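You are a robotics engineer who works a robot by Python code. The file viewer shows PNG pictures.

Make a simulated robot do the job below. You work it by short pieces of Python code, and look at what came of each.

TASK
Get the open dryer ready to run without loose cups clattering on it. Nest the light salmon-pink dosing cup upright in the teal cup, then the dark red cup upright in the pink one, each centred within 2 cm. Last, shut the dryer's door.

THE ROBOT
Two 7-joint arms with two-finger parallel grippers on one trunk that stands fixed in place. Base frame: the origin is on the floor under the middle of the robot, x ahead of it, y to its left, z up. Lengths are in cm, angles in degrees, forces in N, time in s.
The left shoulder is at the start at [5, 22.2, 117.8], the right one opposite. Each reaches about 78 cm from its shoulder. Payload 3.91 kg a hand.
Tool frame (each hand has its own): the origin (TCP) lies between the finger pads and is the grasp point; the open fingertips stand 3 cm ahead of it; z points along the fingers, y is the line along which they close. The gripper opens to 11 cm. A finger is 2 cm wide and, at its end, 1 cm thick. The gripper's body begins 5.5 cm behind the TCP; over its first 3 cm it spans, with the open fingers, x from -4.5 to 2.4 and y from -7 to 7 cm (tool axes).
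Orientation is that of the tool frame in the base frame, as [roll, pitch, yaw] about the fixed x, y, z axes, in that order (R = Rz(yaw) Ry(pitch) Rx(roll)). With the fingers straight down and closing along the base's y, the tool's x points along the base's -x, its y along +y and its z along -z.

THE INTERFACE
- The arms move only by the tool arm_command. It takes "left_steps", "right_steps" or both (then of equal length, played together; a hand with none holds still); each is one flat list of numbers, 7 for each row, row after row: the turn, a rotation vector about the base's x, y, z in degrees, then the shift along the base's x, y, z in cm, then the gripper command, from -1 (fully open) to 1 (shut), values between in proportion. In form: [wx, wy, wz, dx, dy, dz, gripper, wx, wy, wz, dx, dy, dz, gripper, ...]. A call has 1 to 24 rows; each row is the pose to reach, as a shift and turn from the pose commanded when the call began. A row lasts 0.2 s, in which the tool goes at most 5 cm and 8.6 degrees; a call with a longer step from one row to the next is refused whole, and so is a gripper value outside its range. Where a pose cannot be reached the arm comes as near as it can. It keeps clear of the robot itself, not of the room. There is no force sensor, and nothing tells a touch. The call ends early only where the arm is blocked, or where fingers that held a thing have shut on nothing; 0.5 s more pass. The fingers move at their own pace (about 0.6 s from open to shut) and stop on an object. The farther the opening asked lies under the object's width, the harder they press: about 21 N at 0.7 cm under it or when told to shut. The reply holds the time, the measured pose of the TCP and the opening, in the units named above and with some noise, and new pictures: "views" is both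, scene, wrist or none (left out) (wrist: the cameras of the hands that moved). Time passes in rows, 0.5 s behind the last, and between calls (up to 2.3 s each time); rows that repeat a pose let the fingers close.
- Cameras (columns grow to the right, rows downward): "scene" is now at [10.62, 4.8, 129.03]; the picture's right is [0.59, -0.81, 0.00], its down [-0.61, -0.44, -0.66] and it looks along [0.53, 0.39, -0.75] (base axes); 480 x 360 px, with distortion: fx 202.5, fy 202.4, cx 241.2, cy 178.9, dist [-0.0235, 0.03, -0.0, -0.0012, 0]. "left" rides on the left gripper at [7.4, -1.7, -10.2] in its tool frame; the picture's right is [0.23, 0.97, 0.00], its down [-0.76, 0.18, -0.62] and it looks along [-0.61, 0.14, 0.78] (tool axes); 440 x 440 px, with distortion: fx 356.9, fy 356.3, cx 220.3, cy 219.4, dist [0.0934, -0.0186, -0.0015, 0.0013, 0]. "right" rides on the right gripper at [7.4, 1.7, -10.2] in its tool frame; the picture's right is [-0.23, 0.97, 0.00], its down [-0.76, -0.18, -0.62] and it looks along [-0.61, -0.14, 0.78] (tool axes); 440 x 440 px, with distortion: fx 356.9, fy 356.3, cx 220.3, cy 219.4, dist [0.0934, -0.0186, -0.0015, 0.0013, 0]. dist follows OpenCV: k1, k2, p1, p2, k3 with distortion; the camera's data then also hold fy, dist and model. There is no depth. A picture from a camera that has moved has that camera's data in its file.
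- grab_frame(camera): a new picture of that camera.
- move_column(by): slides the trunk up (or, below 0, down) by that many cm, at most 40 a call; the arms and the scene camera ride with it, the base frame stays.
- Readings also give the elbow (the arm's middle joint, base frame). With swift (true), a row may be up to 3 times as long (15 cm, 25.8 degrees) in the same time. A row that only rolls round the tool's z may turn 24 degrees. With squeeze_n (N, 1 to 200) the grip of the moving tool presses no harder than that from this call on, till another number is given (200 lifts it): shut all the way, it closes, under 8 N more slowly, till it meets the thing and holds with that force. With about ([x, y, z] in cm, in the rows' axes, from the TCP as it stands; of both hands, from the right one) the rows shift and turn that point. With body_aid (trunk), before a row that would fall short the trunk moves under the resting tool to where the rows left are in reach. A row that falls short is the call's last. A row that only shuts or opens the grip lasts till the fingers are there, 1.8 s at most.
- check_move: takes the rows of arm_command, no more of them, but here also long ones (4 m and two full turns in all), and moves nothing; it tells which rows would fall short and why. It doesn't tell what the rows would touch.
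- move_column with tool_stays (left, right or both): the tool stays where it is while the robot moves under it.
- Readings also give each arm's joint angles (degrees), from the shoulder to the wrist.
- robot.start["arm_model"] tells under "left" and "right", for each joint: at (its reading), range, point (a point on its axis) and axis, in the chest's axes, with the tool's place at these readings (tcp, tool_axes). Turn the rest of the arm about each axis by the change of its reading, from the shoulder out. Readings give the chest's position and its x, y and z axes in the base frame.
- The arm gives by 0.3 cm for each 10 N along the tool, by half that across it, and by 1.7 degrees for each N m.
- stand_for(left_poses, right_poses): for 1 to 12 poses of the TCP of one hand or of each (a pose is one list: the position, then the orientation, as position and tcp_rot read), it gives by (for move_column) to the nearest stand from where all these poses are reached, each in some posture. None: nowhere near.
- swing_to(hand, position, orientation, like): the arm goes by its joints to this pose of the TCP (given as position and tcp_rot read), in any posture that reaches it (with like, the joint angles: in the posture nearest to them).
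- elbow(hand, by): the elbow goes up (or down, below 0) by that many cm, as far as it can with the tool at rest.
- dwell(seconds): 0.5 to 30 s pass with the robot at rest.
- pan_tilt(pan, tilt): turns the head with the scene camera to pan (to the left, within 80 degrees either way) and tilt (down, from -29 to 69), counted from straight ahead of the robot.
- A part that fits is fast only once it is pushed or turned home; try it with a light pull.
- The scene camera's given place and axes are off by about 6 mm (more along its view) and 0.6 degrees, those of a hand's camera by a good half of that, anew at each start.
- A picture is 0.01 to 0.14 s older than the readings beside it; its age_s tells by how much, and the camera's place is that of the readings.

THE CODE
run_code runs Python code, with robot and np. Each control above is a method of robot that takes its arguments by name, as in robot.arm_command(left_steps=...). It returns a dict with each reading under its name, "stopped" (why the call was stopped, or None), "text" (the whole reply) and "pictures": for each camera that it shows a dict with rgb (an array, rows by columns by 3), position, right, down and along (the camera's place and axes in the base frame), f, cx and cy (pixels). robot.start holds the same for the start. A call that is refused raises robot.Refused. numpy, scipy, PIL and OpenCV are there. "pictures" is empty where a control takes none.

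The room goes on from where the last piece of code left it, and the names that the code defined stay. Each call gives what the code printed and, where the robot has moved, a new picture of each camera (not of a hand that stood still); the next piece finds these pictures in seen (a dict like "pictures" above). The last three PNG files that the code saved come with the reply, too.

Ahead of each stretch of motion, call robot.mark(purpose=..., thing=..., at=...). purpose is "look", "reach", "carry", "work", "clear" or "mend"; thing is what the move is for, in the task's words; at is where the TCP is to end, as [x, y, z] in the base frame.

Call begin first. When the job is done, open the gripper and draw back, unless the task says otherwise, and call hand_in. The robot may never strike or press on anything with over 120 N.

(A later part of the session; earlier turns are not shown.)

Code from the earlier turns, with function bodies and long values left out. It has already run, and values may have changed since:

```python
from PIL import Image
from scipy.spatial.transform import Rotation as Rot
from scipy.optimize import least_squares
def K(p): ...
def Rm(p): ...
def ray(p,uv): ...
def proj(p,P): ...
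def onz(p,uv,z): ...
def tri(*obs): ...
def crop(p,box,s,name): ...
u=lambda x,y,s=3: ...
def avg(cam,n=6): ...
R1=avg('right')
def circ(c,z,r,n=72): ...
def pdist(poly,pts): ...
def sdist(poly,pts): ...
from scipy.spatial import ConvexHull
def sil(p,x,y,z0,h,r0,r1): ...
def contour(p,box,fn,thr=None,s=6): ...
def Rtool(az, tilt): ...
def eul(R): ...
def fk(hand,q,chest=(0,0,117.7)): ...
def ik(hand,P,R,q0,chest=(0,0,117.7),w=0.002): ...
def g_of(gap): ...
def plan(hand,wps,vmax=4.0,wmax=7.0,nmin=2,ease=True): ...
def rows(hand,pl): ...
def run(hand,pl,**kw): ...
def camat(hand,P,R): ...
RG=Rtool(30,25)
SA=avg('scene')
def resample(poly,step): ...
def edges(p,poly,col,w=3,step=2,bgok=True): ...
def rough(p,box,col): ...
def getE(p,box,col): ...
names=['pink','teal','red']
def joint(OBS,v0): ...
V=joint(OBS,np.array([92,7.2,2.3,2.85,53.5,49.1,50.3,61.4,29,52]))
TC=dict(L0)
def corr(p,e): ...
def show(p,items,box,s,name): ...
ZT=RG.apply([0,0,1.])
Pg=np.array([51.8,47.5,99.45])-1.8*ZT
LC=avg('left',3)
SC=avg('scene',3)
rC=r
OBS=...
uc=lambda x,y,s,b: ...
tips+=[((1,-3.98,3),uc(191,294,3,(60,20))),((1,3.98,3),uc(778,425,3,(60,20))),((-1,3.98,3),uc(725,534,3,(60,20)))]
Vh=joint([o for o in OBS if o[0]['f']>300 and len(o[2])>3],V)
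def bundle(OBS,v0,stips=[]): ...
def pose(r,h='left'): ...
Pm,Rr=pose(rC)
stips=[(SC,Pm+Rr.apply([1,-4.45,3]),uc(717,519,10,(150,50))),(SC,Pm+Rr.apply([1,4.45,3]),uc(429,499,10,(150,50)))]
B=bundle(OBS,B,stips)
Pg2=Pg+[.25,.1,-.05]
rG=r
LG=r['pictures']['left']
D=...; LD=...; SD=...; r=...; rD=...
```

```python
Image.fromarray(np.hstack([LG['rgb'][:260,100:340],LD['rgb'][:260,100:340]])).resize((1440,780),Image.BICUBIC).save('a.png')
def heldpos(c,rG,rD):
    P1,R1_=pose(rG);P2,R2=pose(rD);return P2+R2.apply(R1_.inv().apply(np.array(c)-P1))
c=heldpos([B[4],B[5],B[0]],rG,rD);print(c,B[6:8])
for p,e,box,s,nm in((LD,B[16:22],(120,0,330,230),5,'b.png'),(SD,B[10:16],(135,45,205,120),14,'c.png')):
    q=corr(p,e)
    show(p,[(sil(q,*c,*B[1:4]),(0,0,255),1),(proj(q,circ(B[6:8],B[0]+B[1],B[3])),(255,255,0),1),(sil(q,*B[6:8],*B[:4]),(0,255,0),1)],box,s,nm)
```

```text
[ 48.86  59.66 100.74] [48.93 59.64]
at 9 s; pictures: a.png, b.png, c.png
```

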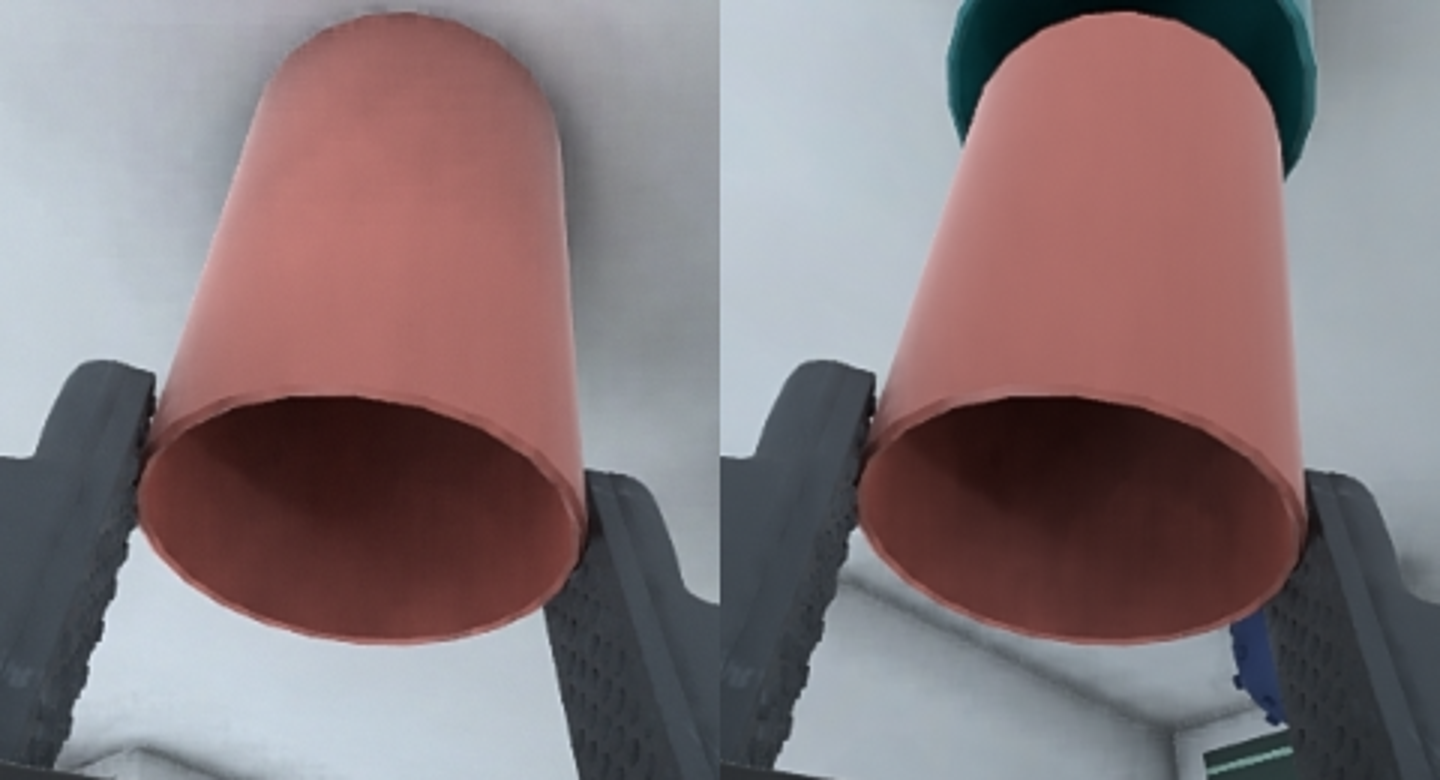

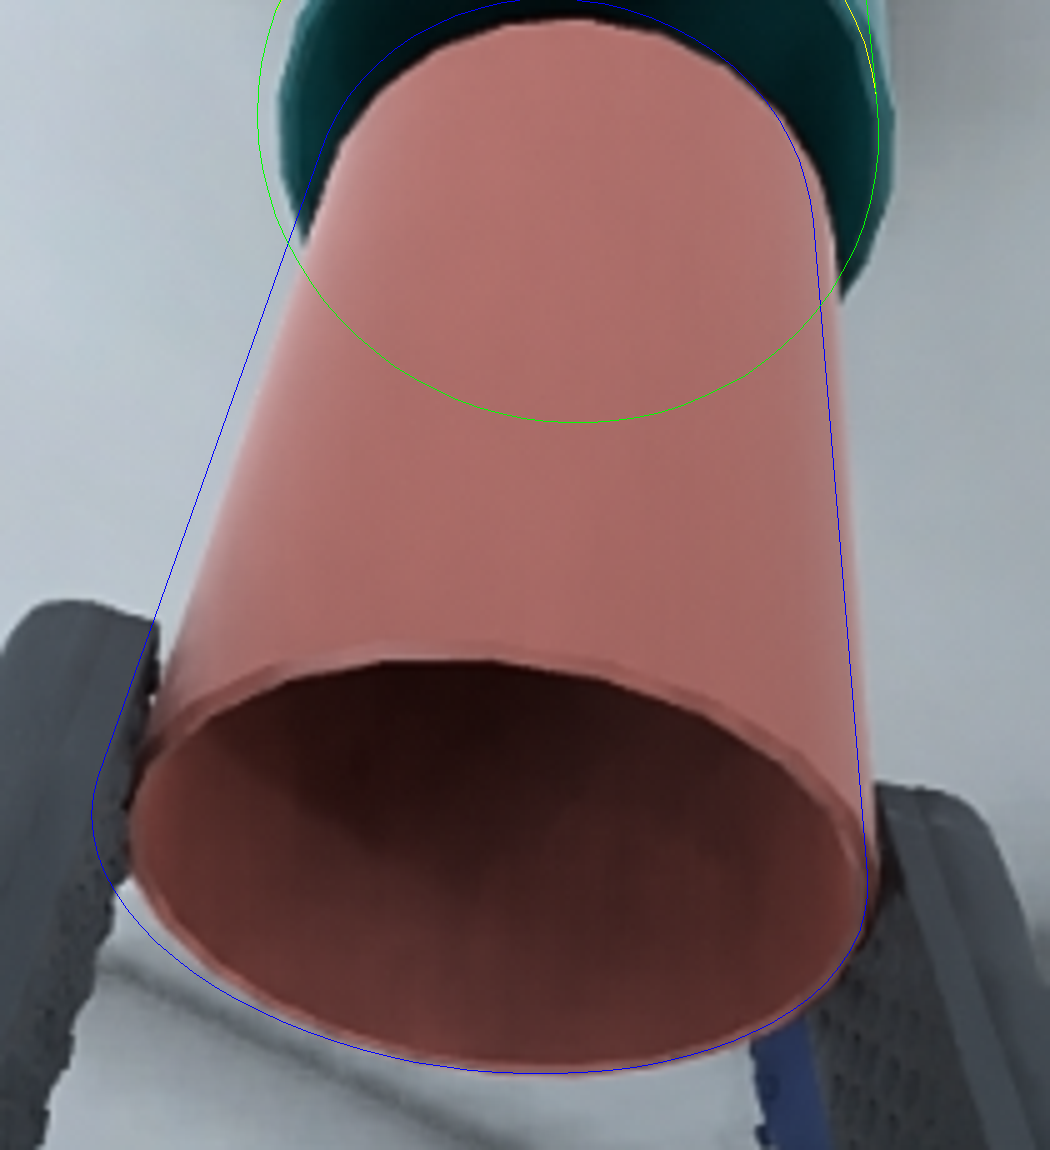

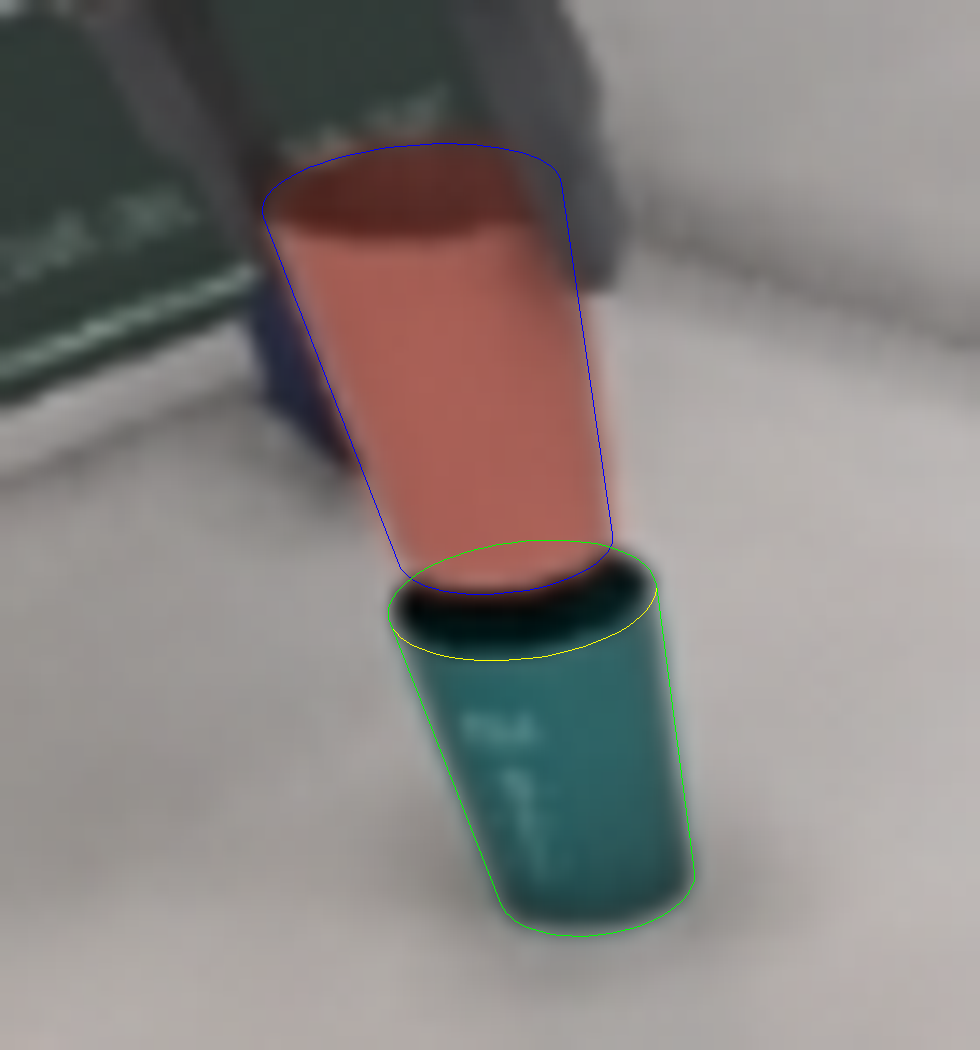

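```python
Pp=Pg2+D+[0,0,1.9]
robot.mark(purpose='carry',thing='light salmon-pink dosing cup',at=list(map(float,Pp)))
r=run('left',plan('left',[(Pp,RG,1)],vmax=1.4));rE=r
LE=avg('left',3);SE=avg('scene',3)
Image.fromarray(np.hstack([LD['rgb'][:260,100:340],LE['rgb'][:260,100:340]])).resize((1440,780),Image.BICUBIC).save('a.png')
show(SE,[(sil(corr(SE,B[10:16]),*B[6:8],*B[:4]),(0,255,0),1)],(135,55,205,120),14,'b.png')
```

```text
stopped None | cmd [ 48.37  59.26 102.93] [ 180.   25. -150.]
time_s: 10.6
left_position: [48.4, 59.14, 103.39]
left_tcp_rot: [-179.9, 25.4, -150.2]
left_finger_gap: 5.86
left_joint angles: [-37.6, 111.3, 21.9, 74.1, -80.0, 55.3, -153.0]
left_elbow: [13.43, 50.1, 125.59]
right_position: [34.02, 1.87, 125.01]
right_tcp_rot: [179.9, 0.0, 179.9]
right_finger_gap: 11.01
right_joint angles: [125.4, 9.4, -81.4, 84.6, -55.3, 105.4, -97.1]
right_elbow: [29.15, -25.13, 135.2]
left joints allow a turn about the tool's z of: [20.0, -360.0]
trunk travel left (down, up): [-42.0, 6.3]
chest position: [0.01, 0.04, 117.68]
chest axes: [[1.0, 0.0, 0.0], [0.0, 1.0, 0.0003], [0.0, -0.0003, 1.0]]
head pan, tilt: [36.0, 49.0]
at 11 s; pictures: scene, left, a.png, b.png
```

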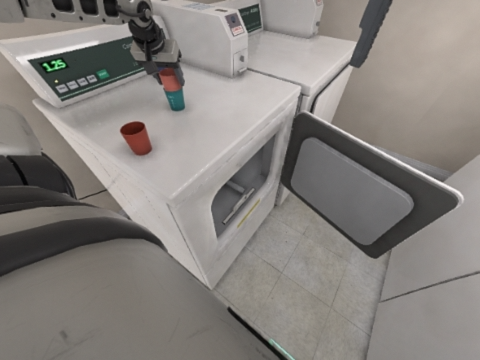

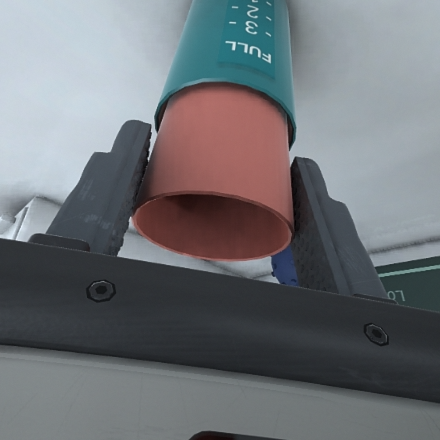

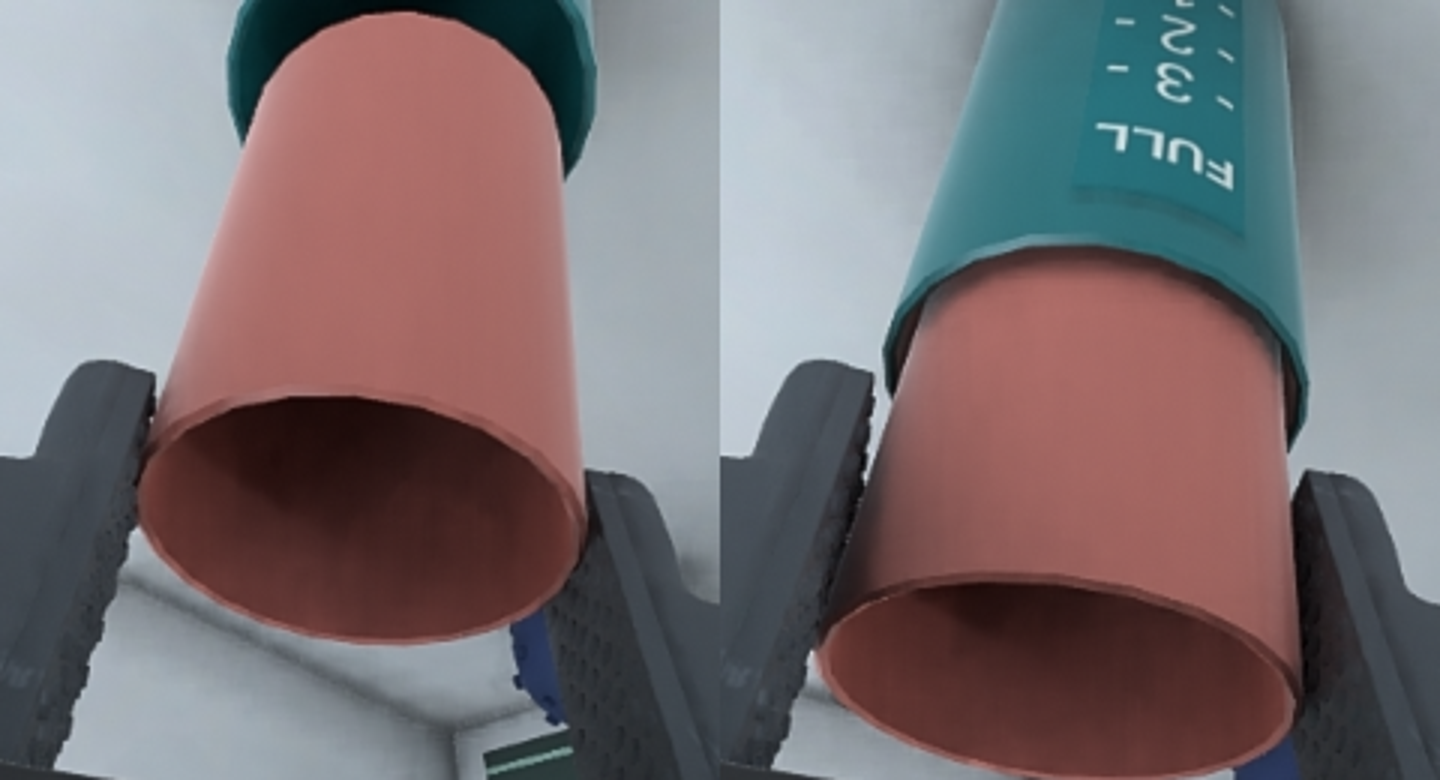

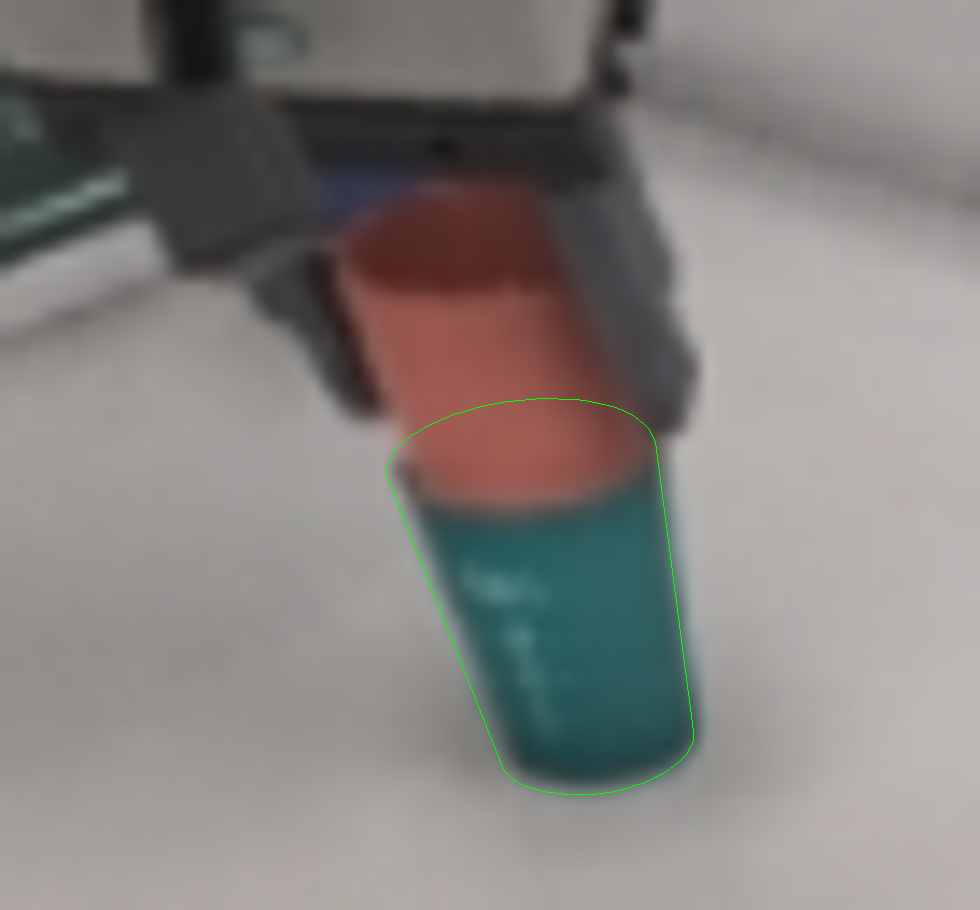

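```python
def cone(c,tx,ty,h,r0,r1):
    R=Rot.from_rotvec(np.radians([tx,ty,0]));return R.apply(circ((0,0),0,r0))+c,R.apply(circ((0,0),h,r1))+c
def sil2(p,c,tx,ty,h,r0,r1):
    q=proj(p,np.vstack(cone(c,tx,ty,h,r0,r1)));return q[ConvexHull(q).vertices]
crop(LE,(110,0,330,270),5,'a.png')
q=corr(LE,B[16:22])
f=lambda pts:np.array([uc(x-720,y,3,(100,0)) for x,y in pts])
prim=f([(815,652),(860,607),(930,580),(1010,571),(1100,580),(1190,606),(1265,650),(1300,705),(1260,750),(1180,775),(1000,770),(900,738),(840,698)])
trim=f([(884,350),(905,300),(960,255),(1050,233),(1140,236),(1220,265),(1280,320),(1307,385),(1297,435),(890,390)])
for n,pts in(('pink',prim),('teal',trim)):
    r=least_squares(lambda v:sdist(proj(q,circ(v[:2],v[2],2.95)),pts),[49,59.6,102],diff_step=1e-5);print(n,r.x,r.fun.std())
    r=least_squares(lambda v:sdist(proj(q,cone(v[:3],v[3]-10,v[4]-10,0,2.95,2.95)[0]),pts),[*r.x,10,10],diff_step=1e-5);print(n,r.x-[0,0,0,10,10],r.fun.std())
```

```text
pink [ 38.58  51.28 108.64] 10.646873063843525
pink [ 38.64  51.19 108.49   2.65  -1.52] 10.473417158580908
teal [49.14 59.69 99.31] 0.41613685361841346
teal [49.15 59.7  99.32  0.29 -0.63] 0.3955869224872545
at 11 s; pictures: a.png
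```

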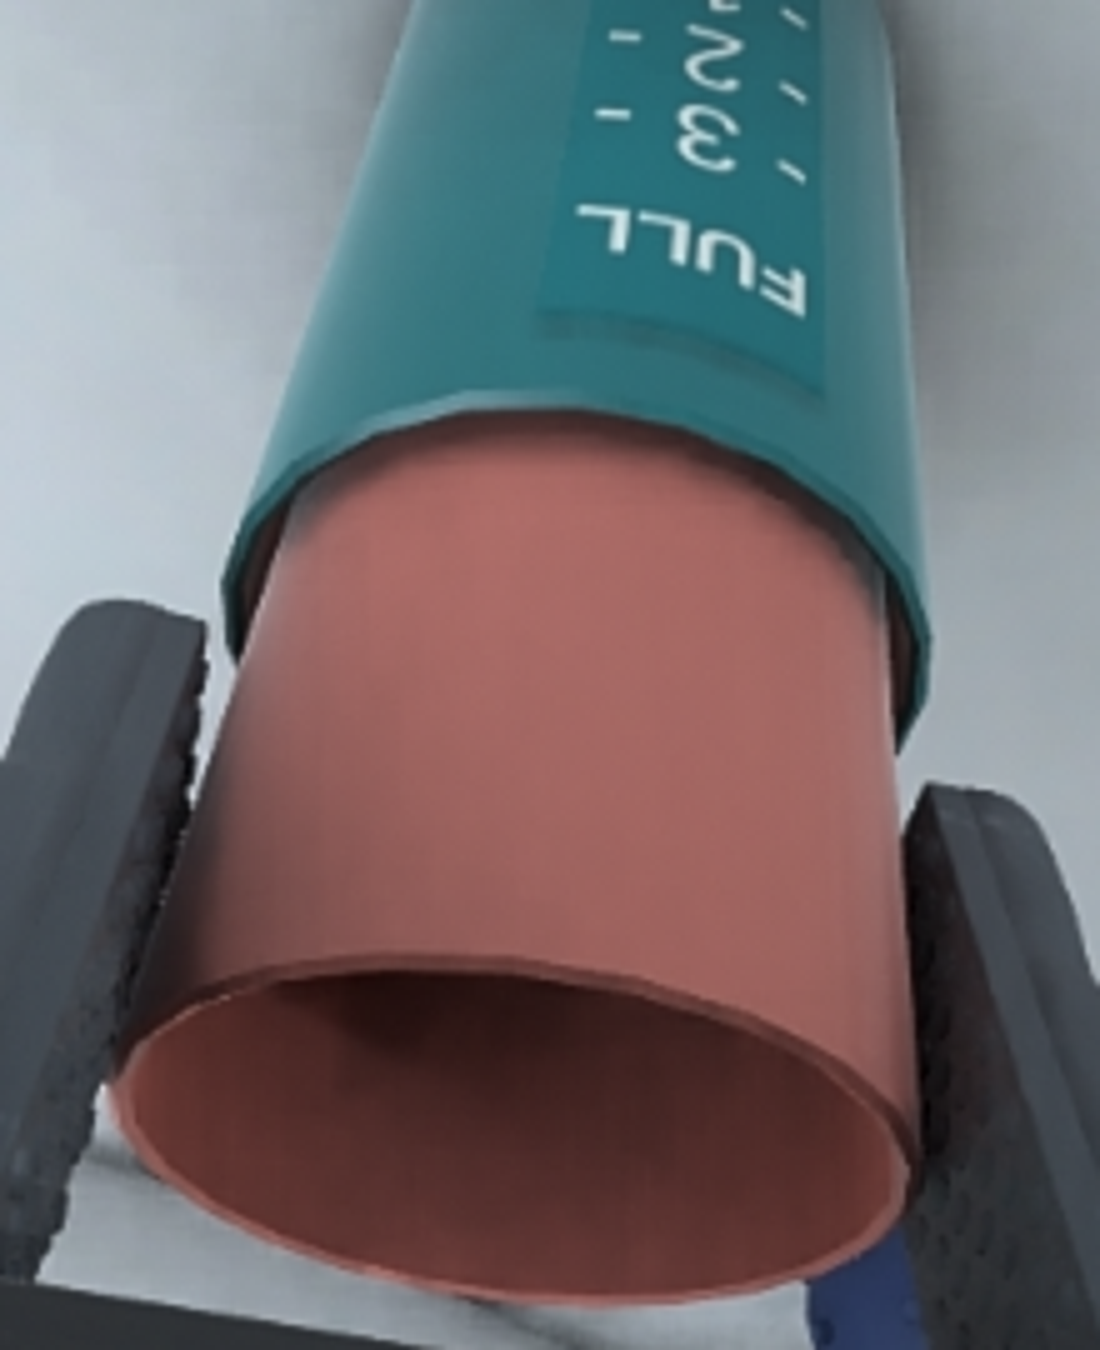

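```python
r=least_squares(lambda v:sdist(proj(q,circ(v[:2],v[2],2.95)),prim),[49.1,59.7,103.2],diff_step=1e-5,bounds=([47,57,101],[51,62,105]));print(r.x,r.fun.std())
r=least_squares(lambda v:sdist(proj(q,cone(v[:3],v[3]-10,v[4]-10,0,2.95,2.95)[0]),prim),[*r.x,10,10],diff_step=1e-5);print(r.x-[0,0,0,10,10],r.fun.std())
Pr=np.array([B[8],B[9],99.45])-1.7*ZT
pl=plan('left',[(Pp-4*ZT+[-1.5,-.9,0],RG,g_of(9)),((Pp+Pr)/2+[-3,-1.5,6.5],RG,g_of(9)),(Pr-5.5*ZT+[-1,-.6,0],RG,g_of(9))])
print(len(pl),robot.check_move(left_steps=rows('left',pl+[(Pr,RG,0)]))['text'])
qq=np.array(rE['left_joint angles'])
for P,R,g in pl+[(Pr,RG,0)]:
    qq,e=ik('left',P,R,qq);print(P,qq.round(),round(e,2),fk('left',qq)[2][3])
```

```text
[ 49.27  59.79 103.87] 0.8117939577900909
[ 49.28  59.8  103.86  -0.38  -0.42] 0.7227917403645633
9 every row is in reach
[ 47.58  58.75 104.28] [ -33.  110.   21.   77.  -82.   58. -151.] 0.0 [ 12.46  49.99 125.64]
[ 45.75  57.7  106.37] [ -23.  106.   18.   83.  -88.   65. -149.] 0.0 [ 10.11  50.72 124.87]
[ 42.79  56.36 107.43] [ -13.   94.   22.   92. -100.   78. -147.] 0.0 [  7.38  51.88 119.84]
[ 39.22  55.   108.15] [ -12.   81.   35.  101. -110.   93. -147.] 0.0 [  5.83  51.79 113.79]
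[ 35.6   53.59 108.46] [ -14.   72.   45.  110. -113.  103. -148.] 0.0 [  4.52  51.01 109.89]
[ 32.23  52.14 108.25] [ -16.   66.   52.  118. -115.  110. -149.] 0.0 [  3.21  49.99 106.95]
[ 28.9   50.64 107.5 ] [ -22.   60.   61.  125. -114.  113. -148.] 0.0 [  0.86  48.97 105.15]
[ 26.26  49.41 106.56] [ -29.   56.   68.  131. -112.  113. -148.] 0.0 [ -1.76  47.95 104.2 ]
[ 24.94  48.79 105.98] [ -32.   53.   70.  134. -111.  113. -148.] 0.0 [ -3.05  47.24 103.59]
[ 27.95  50.55 100.99] [ -34.   52.   60.  128. -120.  101. -150.] 0.0 [ -3.6   46.78 103.12]
at 11 s; pictures: scene
```

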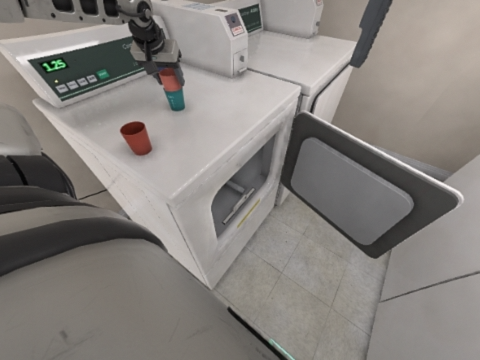

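```python
Pp1=Pp+[0,0,.4]
robot.mark(purpose='clear',thing='light salmon-pink dosing cup',at=list(map(float,Pp1)))
r=run('left',[(Pp1,RG,g_of(9))],views='wrist');LF=r['pictures']['left'];rF=r
Ppre=Pr-5.5*ZT+[-1,-.6,0]
robot.mark(purpose='reach',thing='dark red cup',at=list(map(float,Pr)))
r=run('left',plan('left',[(Pp-4*ZT+[-1.5,-.9,0],RG,g_of(9)),((Pp+Pr)/2+[-1,-1.2,6.5],RG,g_of(9)),(Ppre,RG,g_of(9))]));rH=r
LH=avg('left',3);SH=avg('scene',5)
crop(LF,(60,0,400,270),3,'a.png');crop(SH,(100,40,240,170),8,'b.png')
```

```text
stopped None | cmd [ 48.37  59.26 103.33] [ 180.   25. -150.]
time_s: 11.3
left_position: [48.43, 59.23, 103.34]
left_tcp_rot: [-179.9, 24.8, -150.2]
left_finger_gap: 9.0
left_joint angles: [-38.0, 111.4, 22.0, 73.5, -79.3, 55.6, -153.7]
left_elbow: [13.58, 49.55, 125.79]
right_position: [34.09, 1.85, 125.07]
right_tcp_rot: [179.9, 0.1, 179.9]
right_finger_gap: 11.01
right_joint angles: [125.5, 9.4, -81.4, 84.6, -55.3, 105.4, -97.1]
right_elbow: [29.1, -24.92, 135.29]
left joints allow a turn about the tool's z of: [20.0, -360.0]
trunk travel left (down, up): [-42.0, 6.3]
chest position: [0.02, 0.07, 117.7]
chest axes: [[1.0, 0.0, -0.0001], [0.0, 1.0, -0.0001], [0.0001, 0.0001, 1.0]]
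head pan, tilt: [36.0, 49.0]
stopped None | cmd [ 24.94  48.79 105.98] [ 180.   25. -150.]
time_s: 13.5
left_position: [24.93, 49.04, 106.09]
left_tcp_rot: [-179.9, 24.9, -150.3]
left_finger_gap: 9.0
left_joint angles: [-36.4, 53.9, 72.8, 133.5, -109.9, 110.2, -147.8]
left_elbow: [-3.93, 47.3, 104.76]
right_position: [34.07, 1.84, 125.08]
right_tcp_rot: [179.9, 0.1, 179.9]
right_finger_gap: 11.01
right_joint angles: [125.3, 9.5, -81.5, 84.9, -55.3, 105.2, -97.0]
right_elbow: [28.99, -25.56, 135.58]
left joints allow a turn about the tool's z of: [20.0, -320.0]
trunk travel left (down, up): [-42.0, 6.3]
chest position: [0.11, -0.02, 117.9]
chest axes: [[1.0, 0.0, 0.0001], [0.0, 1.0, 0.0], [-0.0001, 0.0, 1.0]]
head pan, tilt: [36.0, 49.0]
at 14 s; pictures: scene, left, a.png, b.png
```

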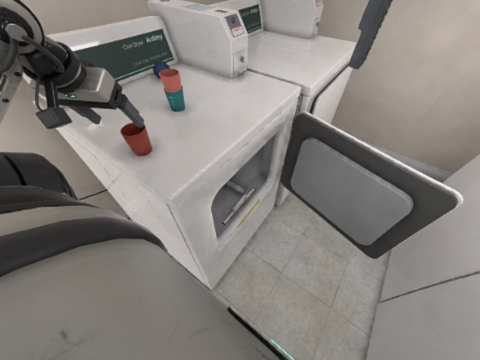

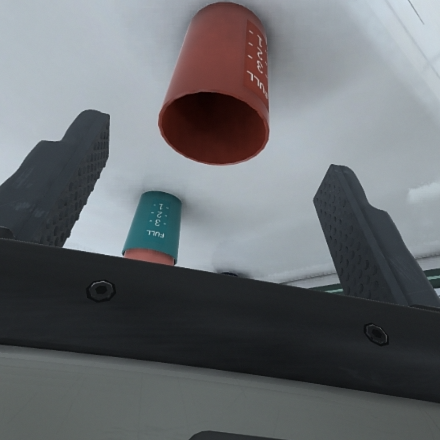

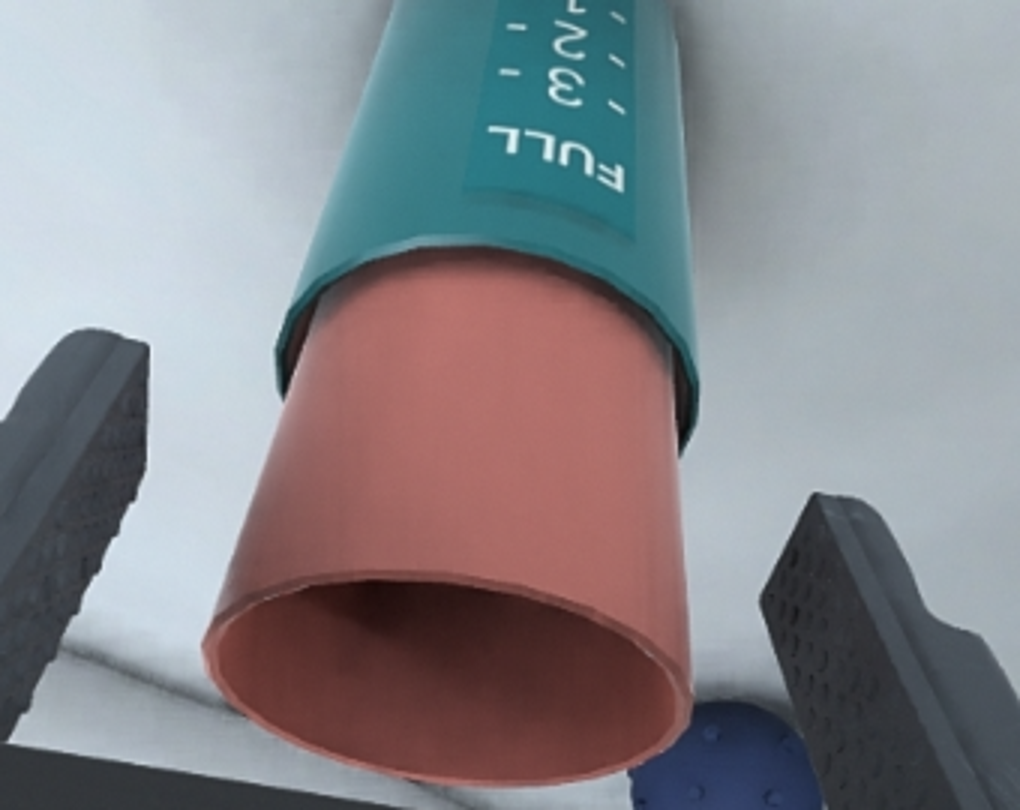

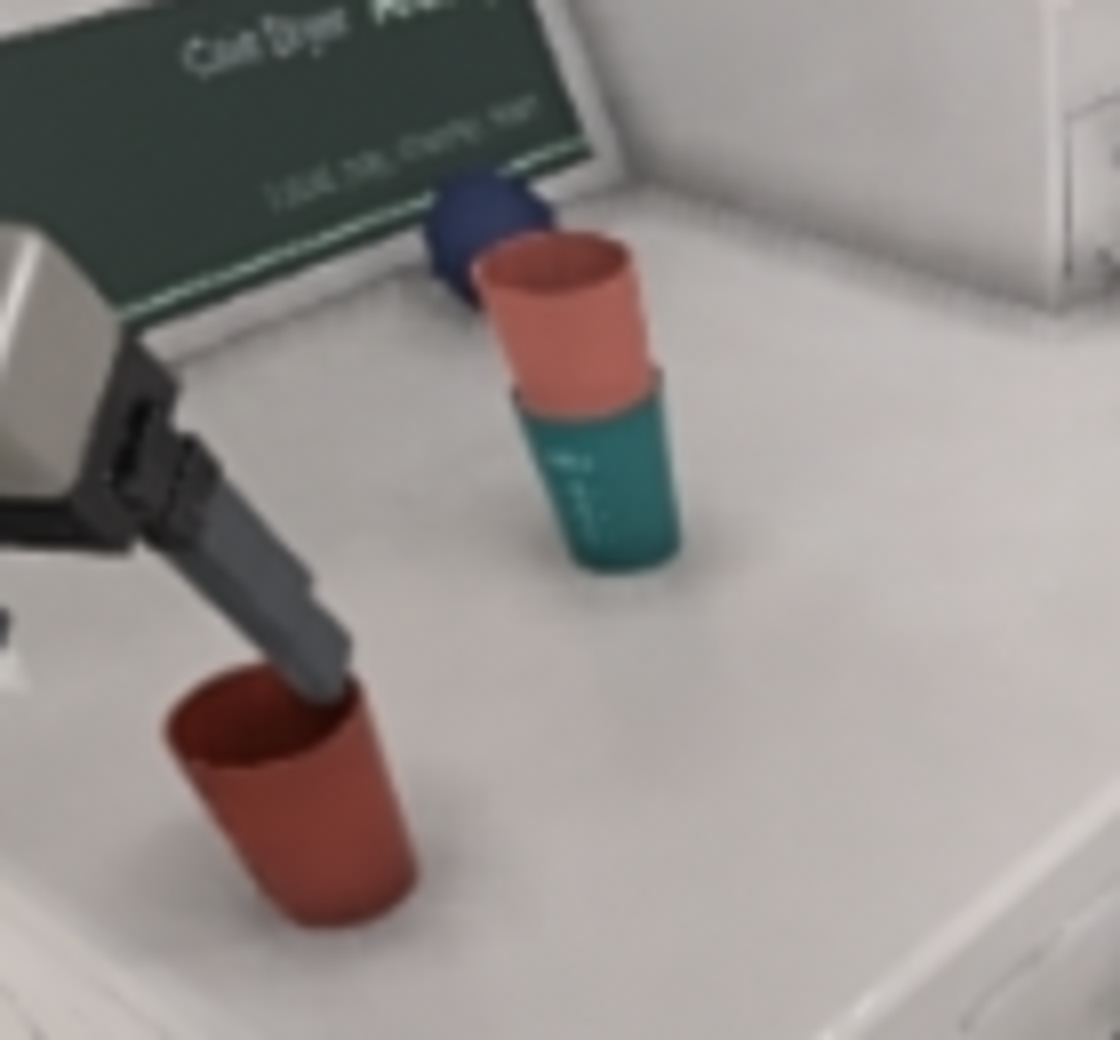

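```python
q=corr(LH,B[16:22])
e=getE(LH,(148,0,280,175),'red')
r=least_squares(lambda v:sdist(sil(q,v[0],v[1],B[0],v[2],v[3],v[4]),e),[*B[8:10],7.05,2.33,2.95],diff_step=1e-4,loss='soft_l1',f_scale=.3);print(r.x,r.fun.std());redxy=r.x[:2]
r=least_squares(lambda v:sdist(sil(q,*v,*B[1:4]),e),[*B[8:10],B[0]],diff_step=1e-5,loss='soft_l1',f_scale=.3);print(r.x,r.fun.std())
e=edges(LH,sil(q,49.15,59.65,*B[:4]),'teal',w=4)
r=least_squares(lambda v:sdist(sil(q,*v,*B[:4]),e),[49.15,59.65],diff_step=1e-5,loss='soft_l1',f_scale=.3);print('teal',r.x,r.fun.std())
q=corr(SH,B[10:16])
e=edges(SH,sil(q,49.15,59.65,*B[:4]),'teal',w=2,step=1)
r=least_squares(lambda v:sdist(sil(q,*v,*B[:4]),e),[49.15,59.65],diff_step=1e-5,loss='soft_l1',f_scale=.3);print('teal scene',r.x,r.fun.std());t=r.x
e=edges(SH,sil(q,*t,B[0]+4.5,*B[1:4]),'pink',w=2,step=1)
r=least_squares(lambda v:sdist(sil(q,*t,v[0],*B[1:4]),e),[97.],diff_step=1e-5,loss='soft_l1',f_scale=.3);print('pink rise',r.x-B[0],r.fun.std())
```

```text
[28.45 50.9   6.99  2.34  2.92] 0.5129682704231838
[28.5  50.94 92.38] 0.5220399490954932
teal [48.82 59.49] 0.2606346970451803
teal scene [49.25 59.72] 0.21704886571769322
pink rise [4.51] 0.7501184560479706
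at 14 s; pictures: none, as the robot has not moved
```

```python
Pr=np.array([28.58,50.88,99.45])-1.6*ZT
robot.mark(purpose='reach',thing='dark red cup',at=list(map(float,Pr)))
r=run('left',plan('left',[(Pr-2.5*ZT,RG,g_of(8.5)),(Pr,RG,g_of(7.6))],vmax=2.5)+[(Pr,RG,1)],squeeze_n=10,views='wrist');rG2=r;LG2=r['pictures']['left']
if 5.5<r['left_finger_gap']<6.2 and not r['stopped']:
    D2=np.array([49.1-28.48,59.65-50.88,0])
    robot.mark(purpose='carry',thing='dark red cup',at=list(map(float,Pr+D2+[0,0,9])))
    r=run('left',plan('left',[(Pr+[0,0,4]+.04*D2,RG,1),(Pr+.6*D2+[0,0,13.6],RG,1),(Pr+D2+[0,0,12.8],RG,1)],vmax=3.5))
    rD2=r;LD2=avg('left',3);SD2=avg('scene',3)
    Image.fromarray(np.hstack([LD['rgb'][:260,100:340],LG2['rgb'][:260,100:340],LD2['rgb'][:260,100:340]])).resize((1440,520),Image.BICUBIC).save('a.png');crop(SD2,(120,20,220,120),10,'b.png')
```

```text
stopped None | cmd [ 27.99  50.54 100.9 ] [ 180.   25. -150.]
time_s: 16.2
left_position: [27.94, 50.67, 100.87]
left_tcp_rot: [-180.0, 24.9, -150.2]
left_finger_gap: 5.81
left_joint angles: [-45.2, 55.5, 64.8, 128.2, -115.8, 94.3, -147.1]
left_elbow: [-5.21, 47.65, 106.2]
right_position: [34.09, 1.84, 125.05]
right_tcp_rot: [179.9, 0.1, 179.9]
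right_finger_gap: 11.01
right_joint angles: [125.4, 9.4, -81.5, 84.7, -55.3, 105.3, -97.1]
right_elbow: [28.96, -25.37, 135.26]
left joints allow a turn about the tool's z of: [30.0, -330.0]
trunk travel left (down, up): [-42.0, 6.3]
chest position: [-0.15, -0.07, 117.87]
chest axes: [[1.0, 0.0, 0.0], [0.0, 1.0, 0.0], [0.0, 0.0, 1.0]]
head pan, tilt: [36.0, 49.0]
stopped None | cmd [ 48.61  59.31 113.7 ] [ 180.   25. -150.]
time_s: 18.9
left_position: [48.82, 59.36, 113.6]
left_tcp_rot: [-179.8, 25.1, -150.1]
left_finger_gap: 5.81
left_joint angles: [-48.5, 109.1, 58.1, 66.3, -91.0, 79.0, -157.6]
left_elbow: [14.22, 49.84, 124.42]
right_position: [34.08, 1.84, 125.06]
right_tcp_rot: [179.9, 0.1, 179.9]
right_finger_gap: 11.01
right_joint angles: [125.4, 9.4, -81.5, 84.8, -55.3, 105.3, -97.1]
right_elbow: [28.96, -25.37, 135.26]
left joints allow a turn about the tool's z of: [10.0, -330.0]
trunk travel left (down, up): [-42.0, 6.3]
chest position: [-0.15, -0.07, 117.87]
chest axes: [[1.0, 0.0, 0.0001], [0.0, 1.0, -0.0001], [-0.0001, 0.0001, 1.0]]
head pan, tilt: [36.0, 49.0]
at 19 s; pictures: scene, left, a.png, b.png
```

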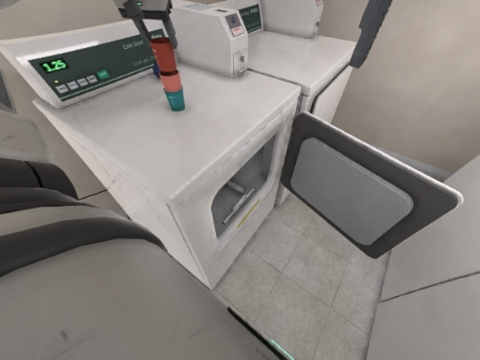

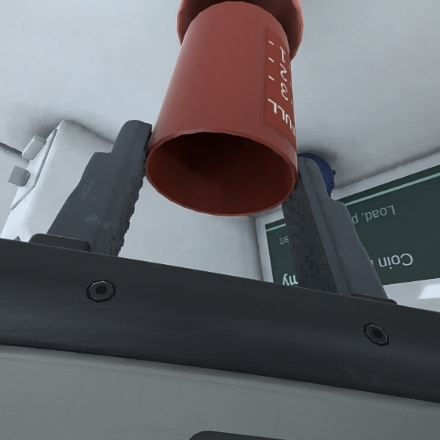

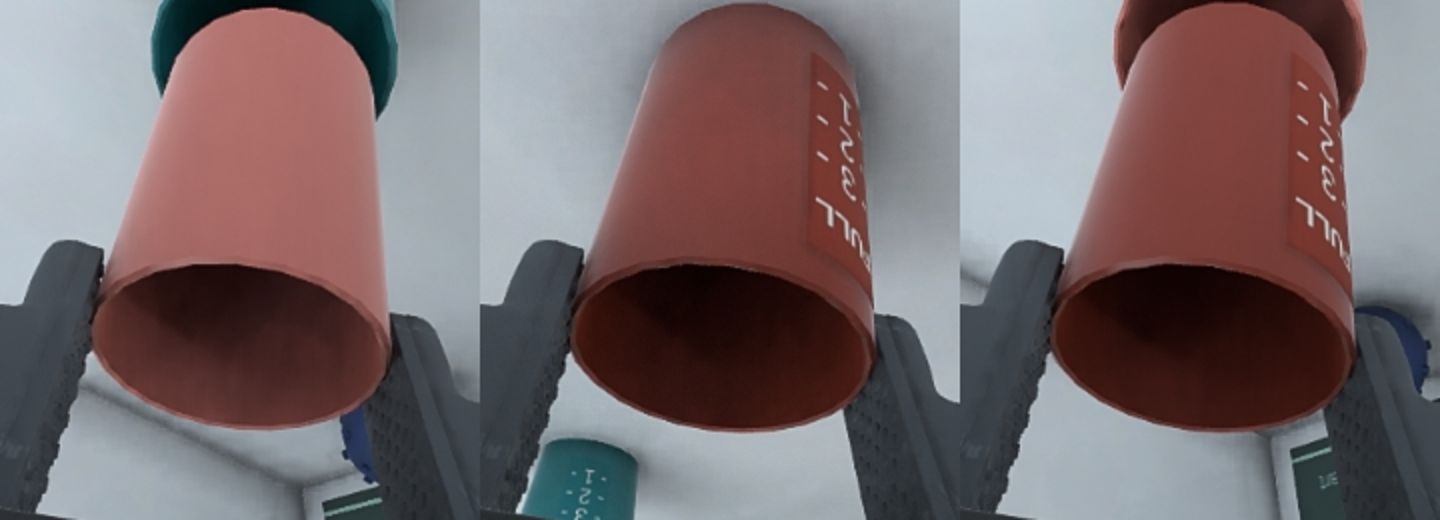

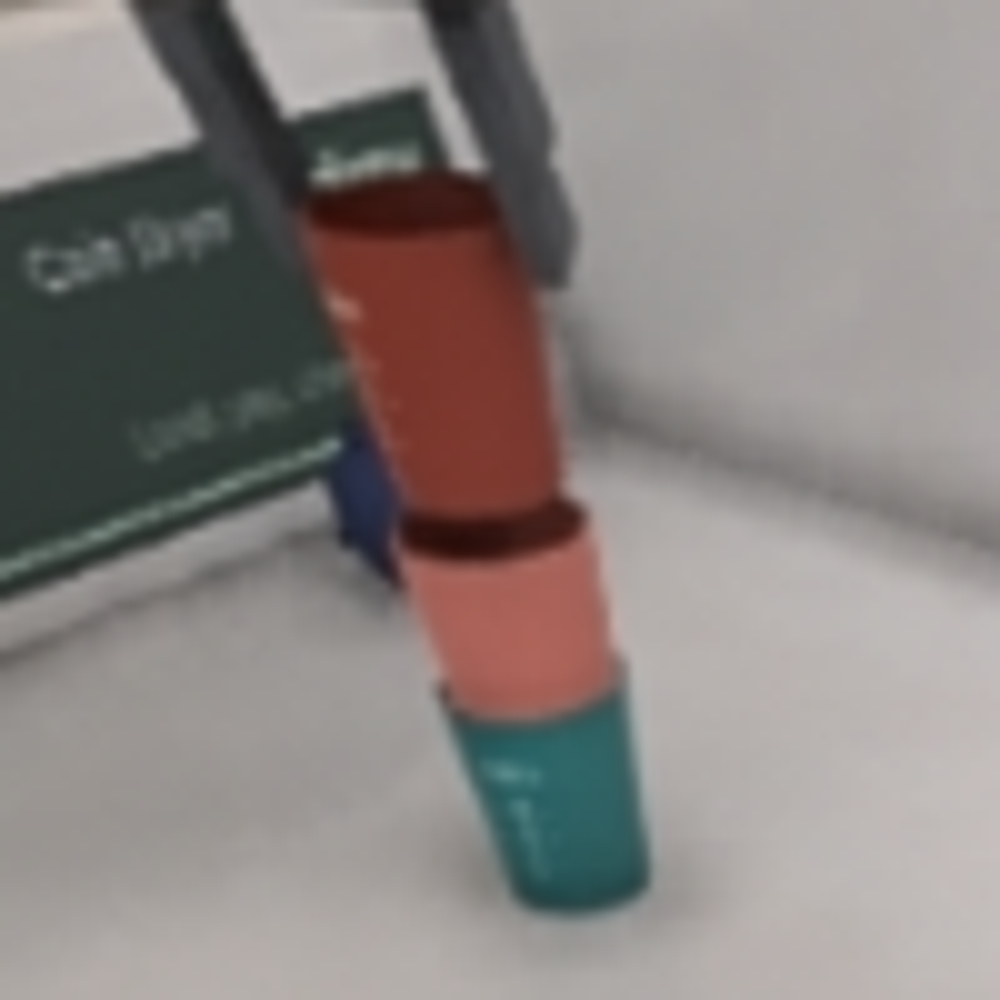

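```python
Pq=Pr+D2+[-.15,.05,8.85]
robot.mark(purpose='carry',thing='dark red cup',at=list(map(float,Pq)))
r=run('left',plan('left',[(Pq,RG,1)],vmax=1.2));rE2=r
LE2=avg('left',3);SE2=avg('scene',3)
Image.fromarray(np.hstack([LD2['rgb'][:260,100:340],LE2['rgb'][:260,100:340]])).resize((1440,780),Image.BICUBIC).save('a.png');crop(SE2,(120,20,220,120),10,'b.png')
```

```text
stopped None | cmd [ 48.46  59.36 109.75] [ 180.   25. -150.]
time_s: 20.1
left_position: [48.48, 59.32, 110.16]
left_tcp_rot: [-179.8, 25.5, -150.1]
left_finger_gap: 5.81
left_joint angles: [-50.1, 106.0, 55.8, 70.6, -92.0, 74.2, -155.4]
left_elbow: [13.11, 50.4, 123.41]
right_position: [34.07, 1.81, 125.05]
right_tcp_rot: [179.8, 0.1, 179.9]
right_finger_gap: 11.01
right_joint angles: [125.4, 9.4, -81.5, 84.8, -55.3, 105.3, -97.1]
right_elbow: [28.96, -25.37, 135.26]
left joints allow a turn about the tool's z of: [10.0, -320.0]
trunk travel left (down, up): [-42.0, 6.3]
chest position: [-0.16, -0.1, 117.88]
chest axes: [[1.0, 0.0, 0.0001], [0.0, 1.0, 0.0004], [-0.0001, -0.0004, 1.0]]
head pan, tilt: [36.0, 49.0]
at 20 s; pictures: scene, left, a.png, b.png
```

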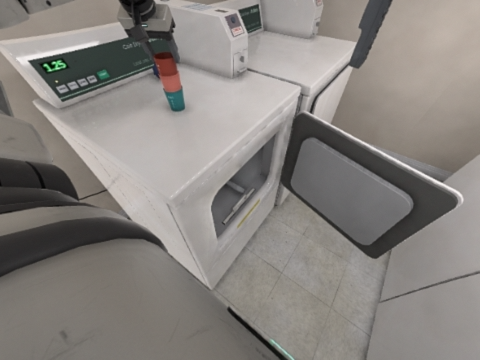

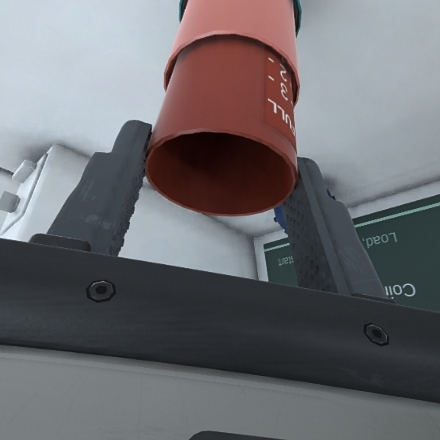

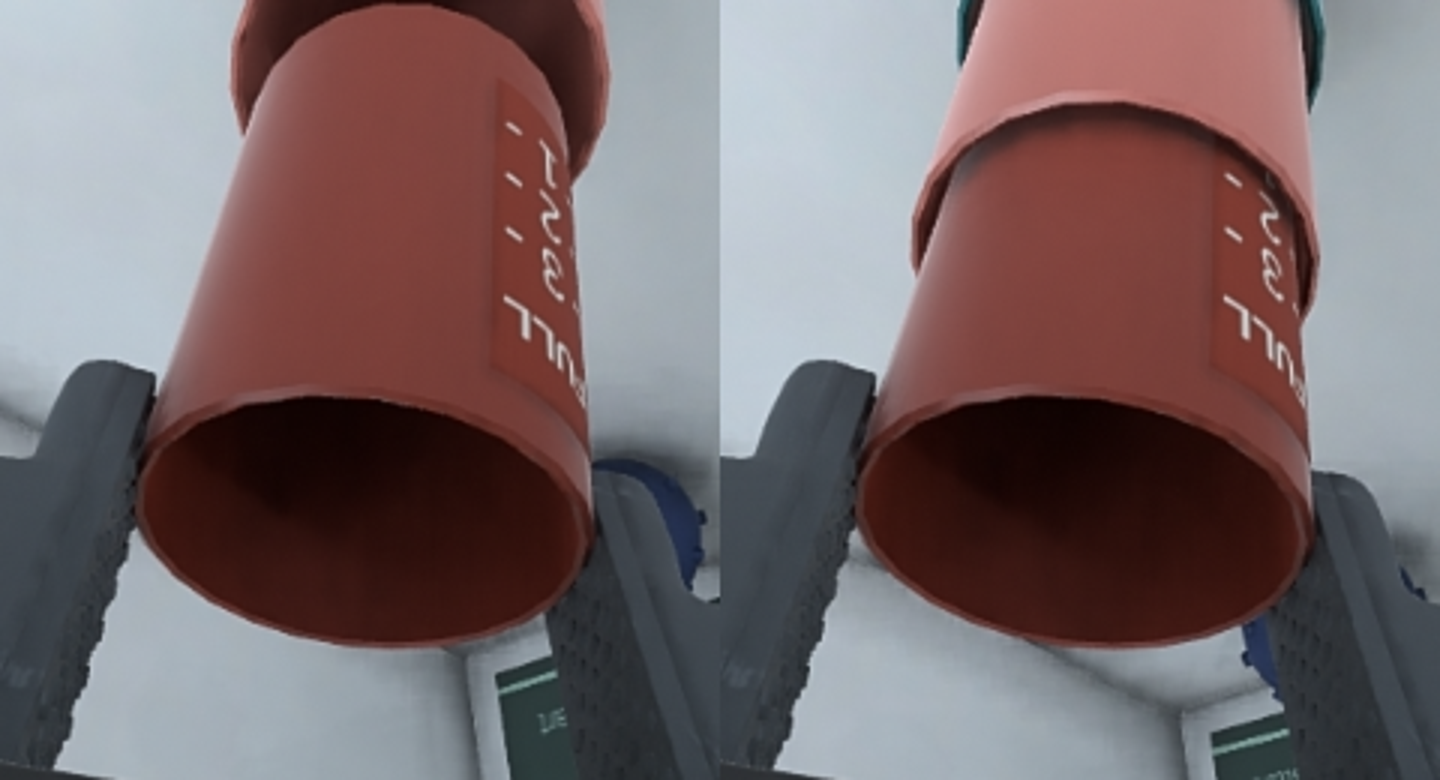

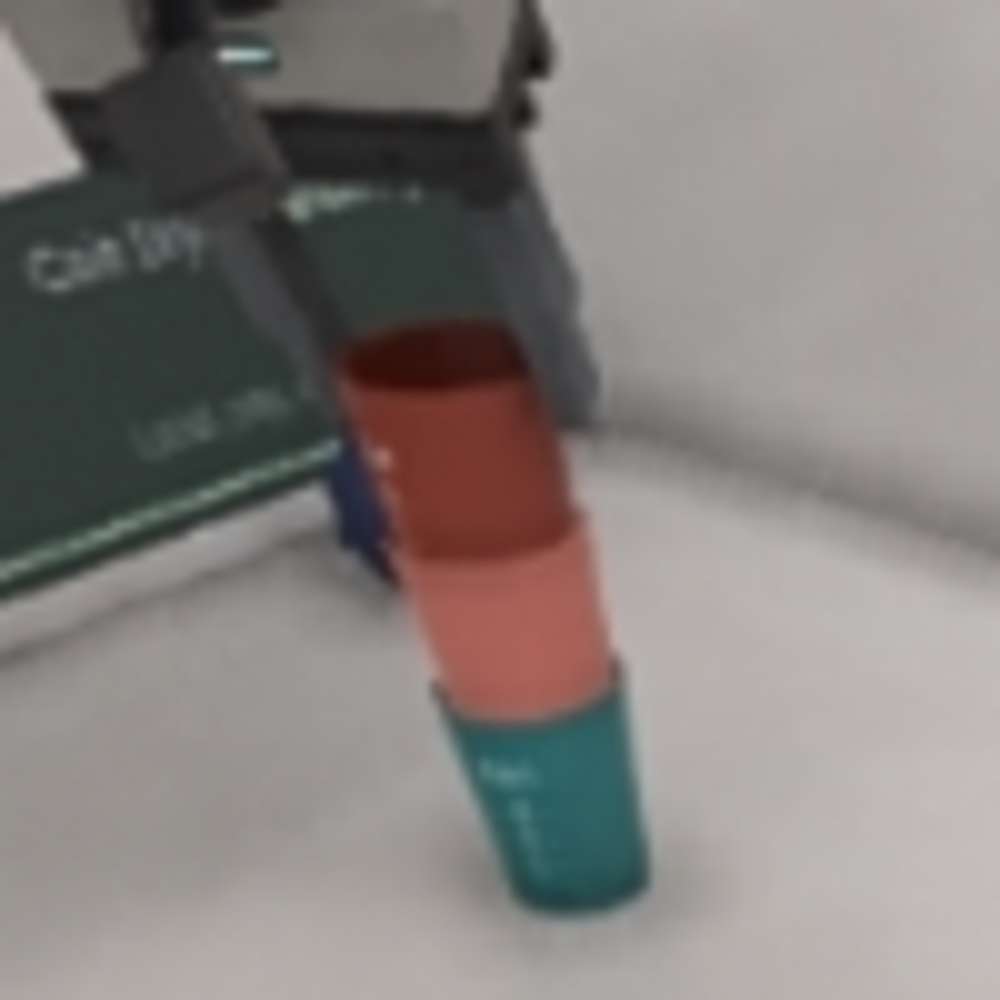

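```python
Pq1=Pq+[0,0,.35];Ppark=np.array([32,48,124.])
pl=[(Pq1,RG,g_of(10))]
print(robot.check_move(left_steps=rows('left',pl+[(Pq-6*ZT,RG,-1),(Ppark,RG,-1)]))['text'])
qq=np.array(rE2['left_joint angles'])
for R in (RG,Rtool(35,35),Rtool(40,45)):
    q2,e=ik('left',Ppark,R,qq);print(q2.round(),e,fk('left',q2)[2][3])
Sc=corr(SA,B[10:16])
print('cabinet floor line',onz(Sc,u(1170,752),0),onz(Sc,u(1098,1078),0),onz(R1,u(225,0),0),onz(R1,u(443,520),0),onz(R1,u(512,802),0),onz(R1,u(498,893),0))
crop(R1,(100,120,440,300),4,'a.png')
```

```text
every row is in reach
[  29.   97.   16.  108.  -88.  113. -136.] 0.00814224231874716 [  4.66  51.69 122.3 ]
[ -64.   87.  113.  117. -100.  113. -132.] 0.866818952006113 [  5.03  52.04 118.59]
[ -41.   86.   91.  124. -109.  113. -126.] 0.0036869273700823046 [  4.94  52.05 117.66]
cabinet floor line [107.39 -43.84   0.  ] [ 43.92 -44.12   0.  ] [ 34.83 -45.43   0.  ] [ 99.21 -46.02   0.  ] [157.69 -54.78   0.  ] [181.17 -65.28   0.  ]
at 20 s; pictures: scene, a.png
```

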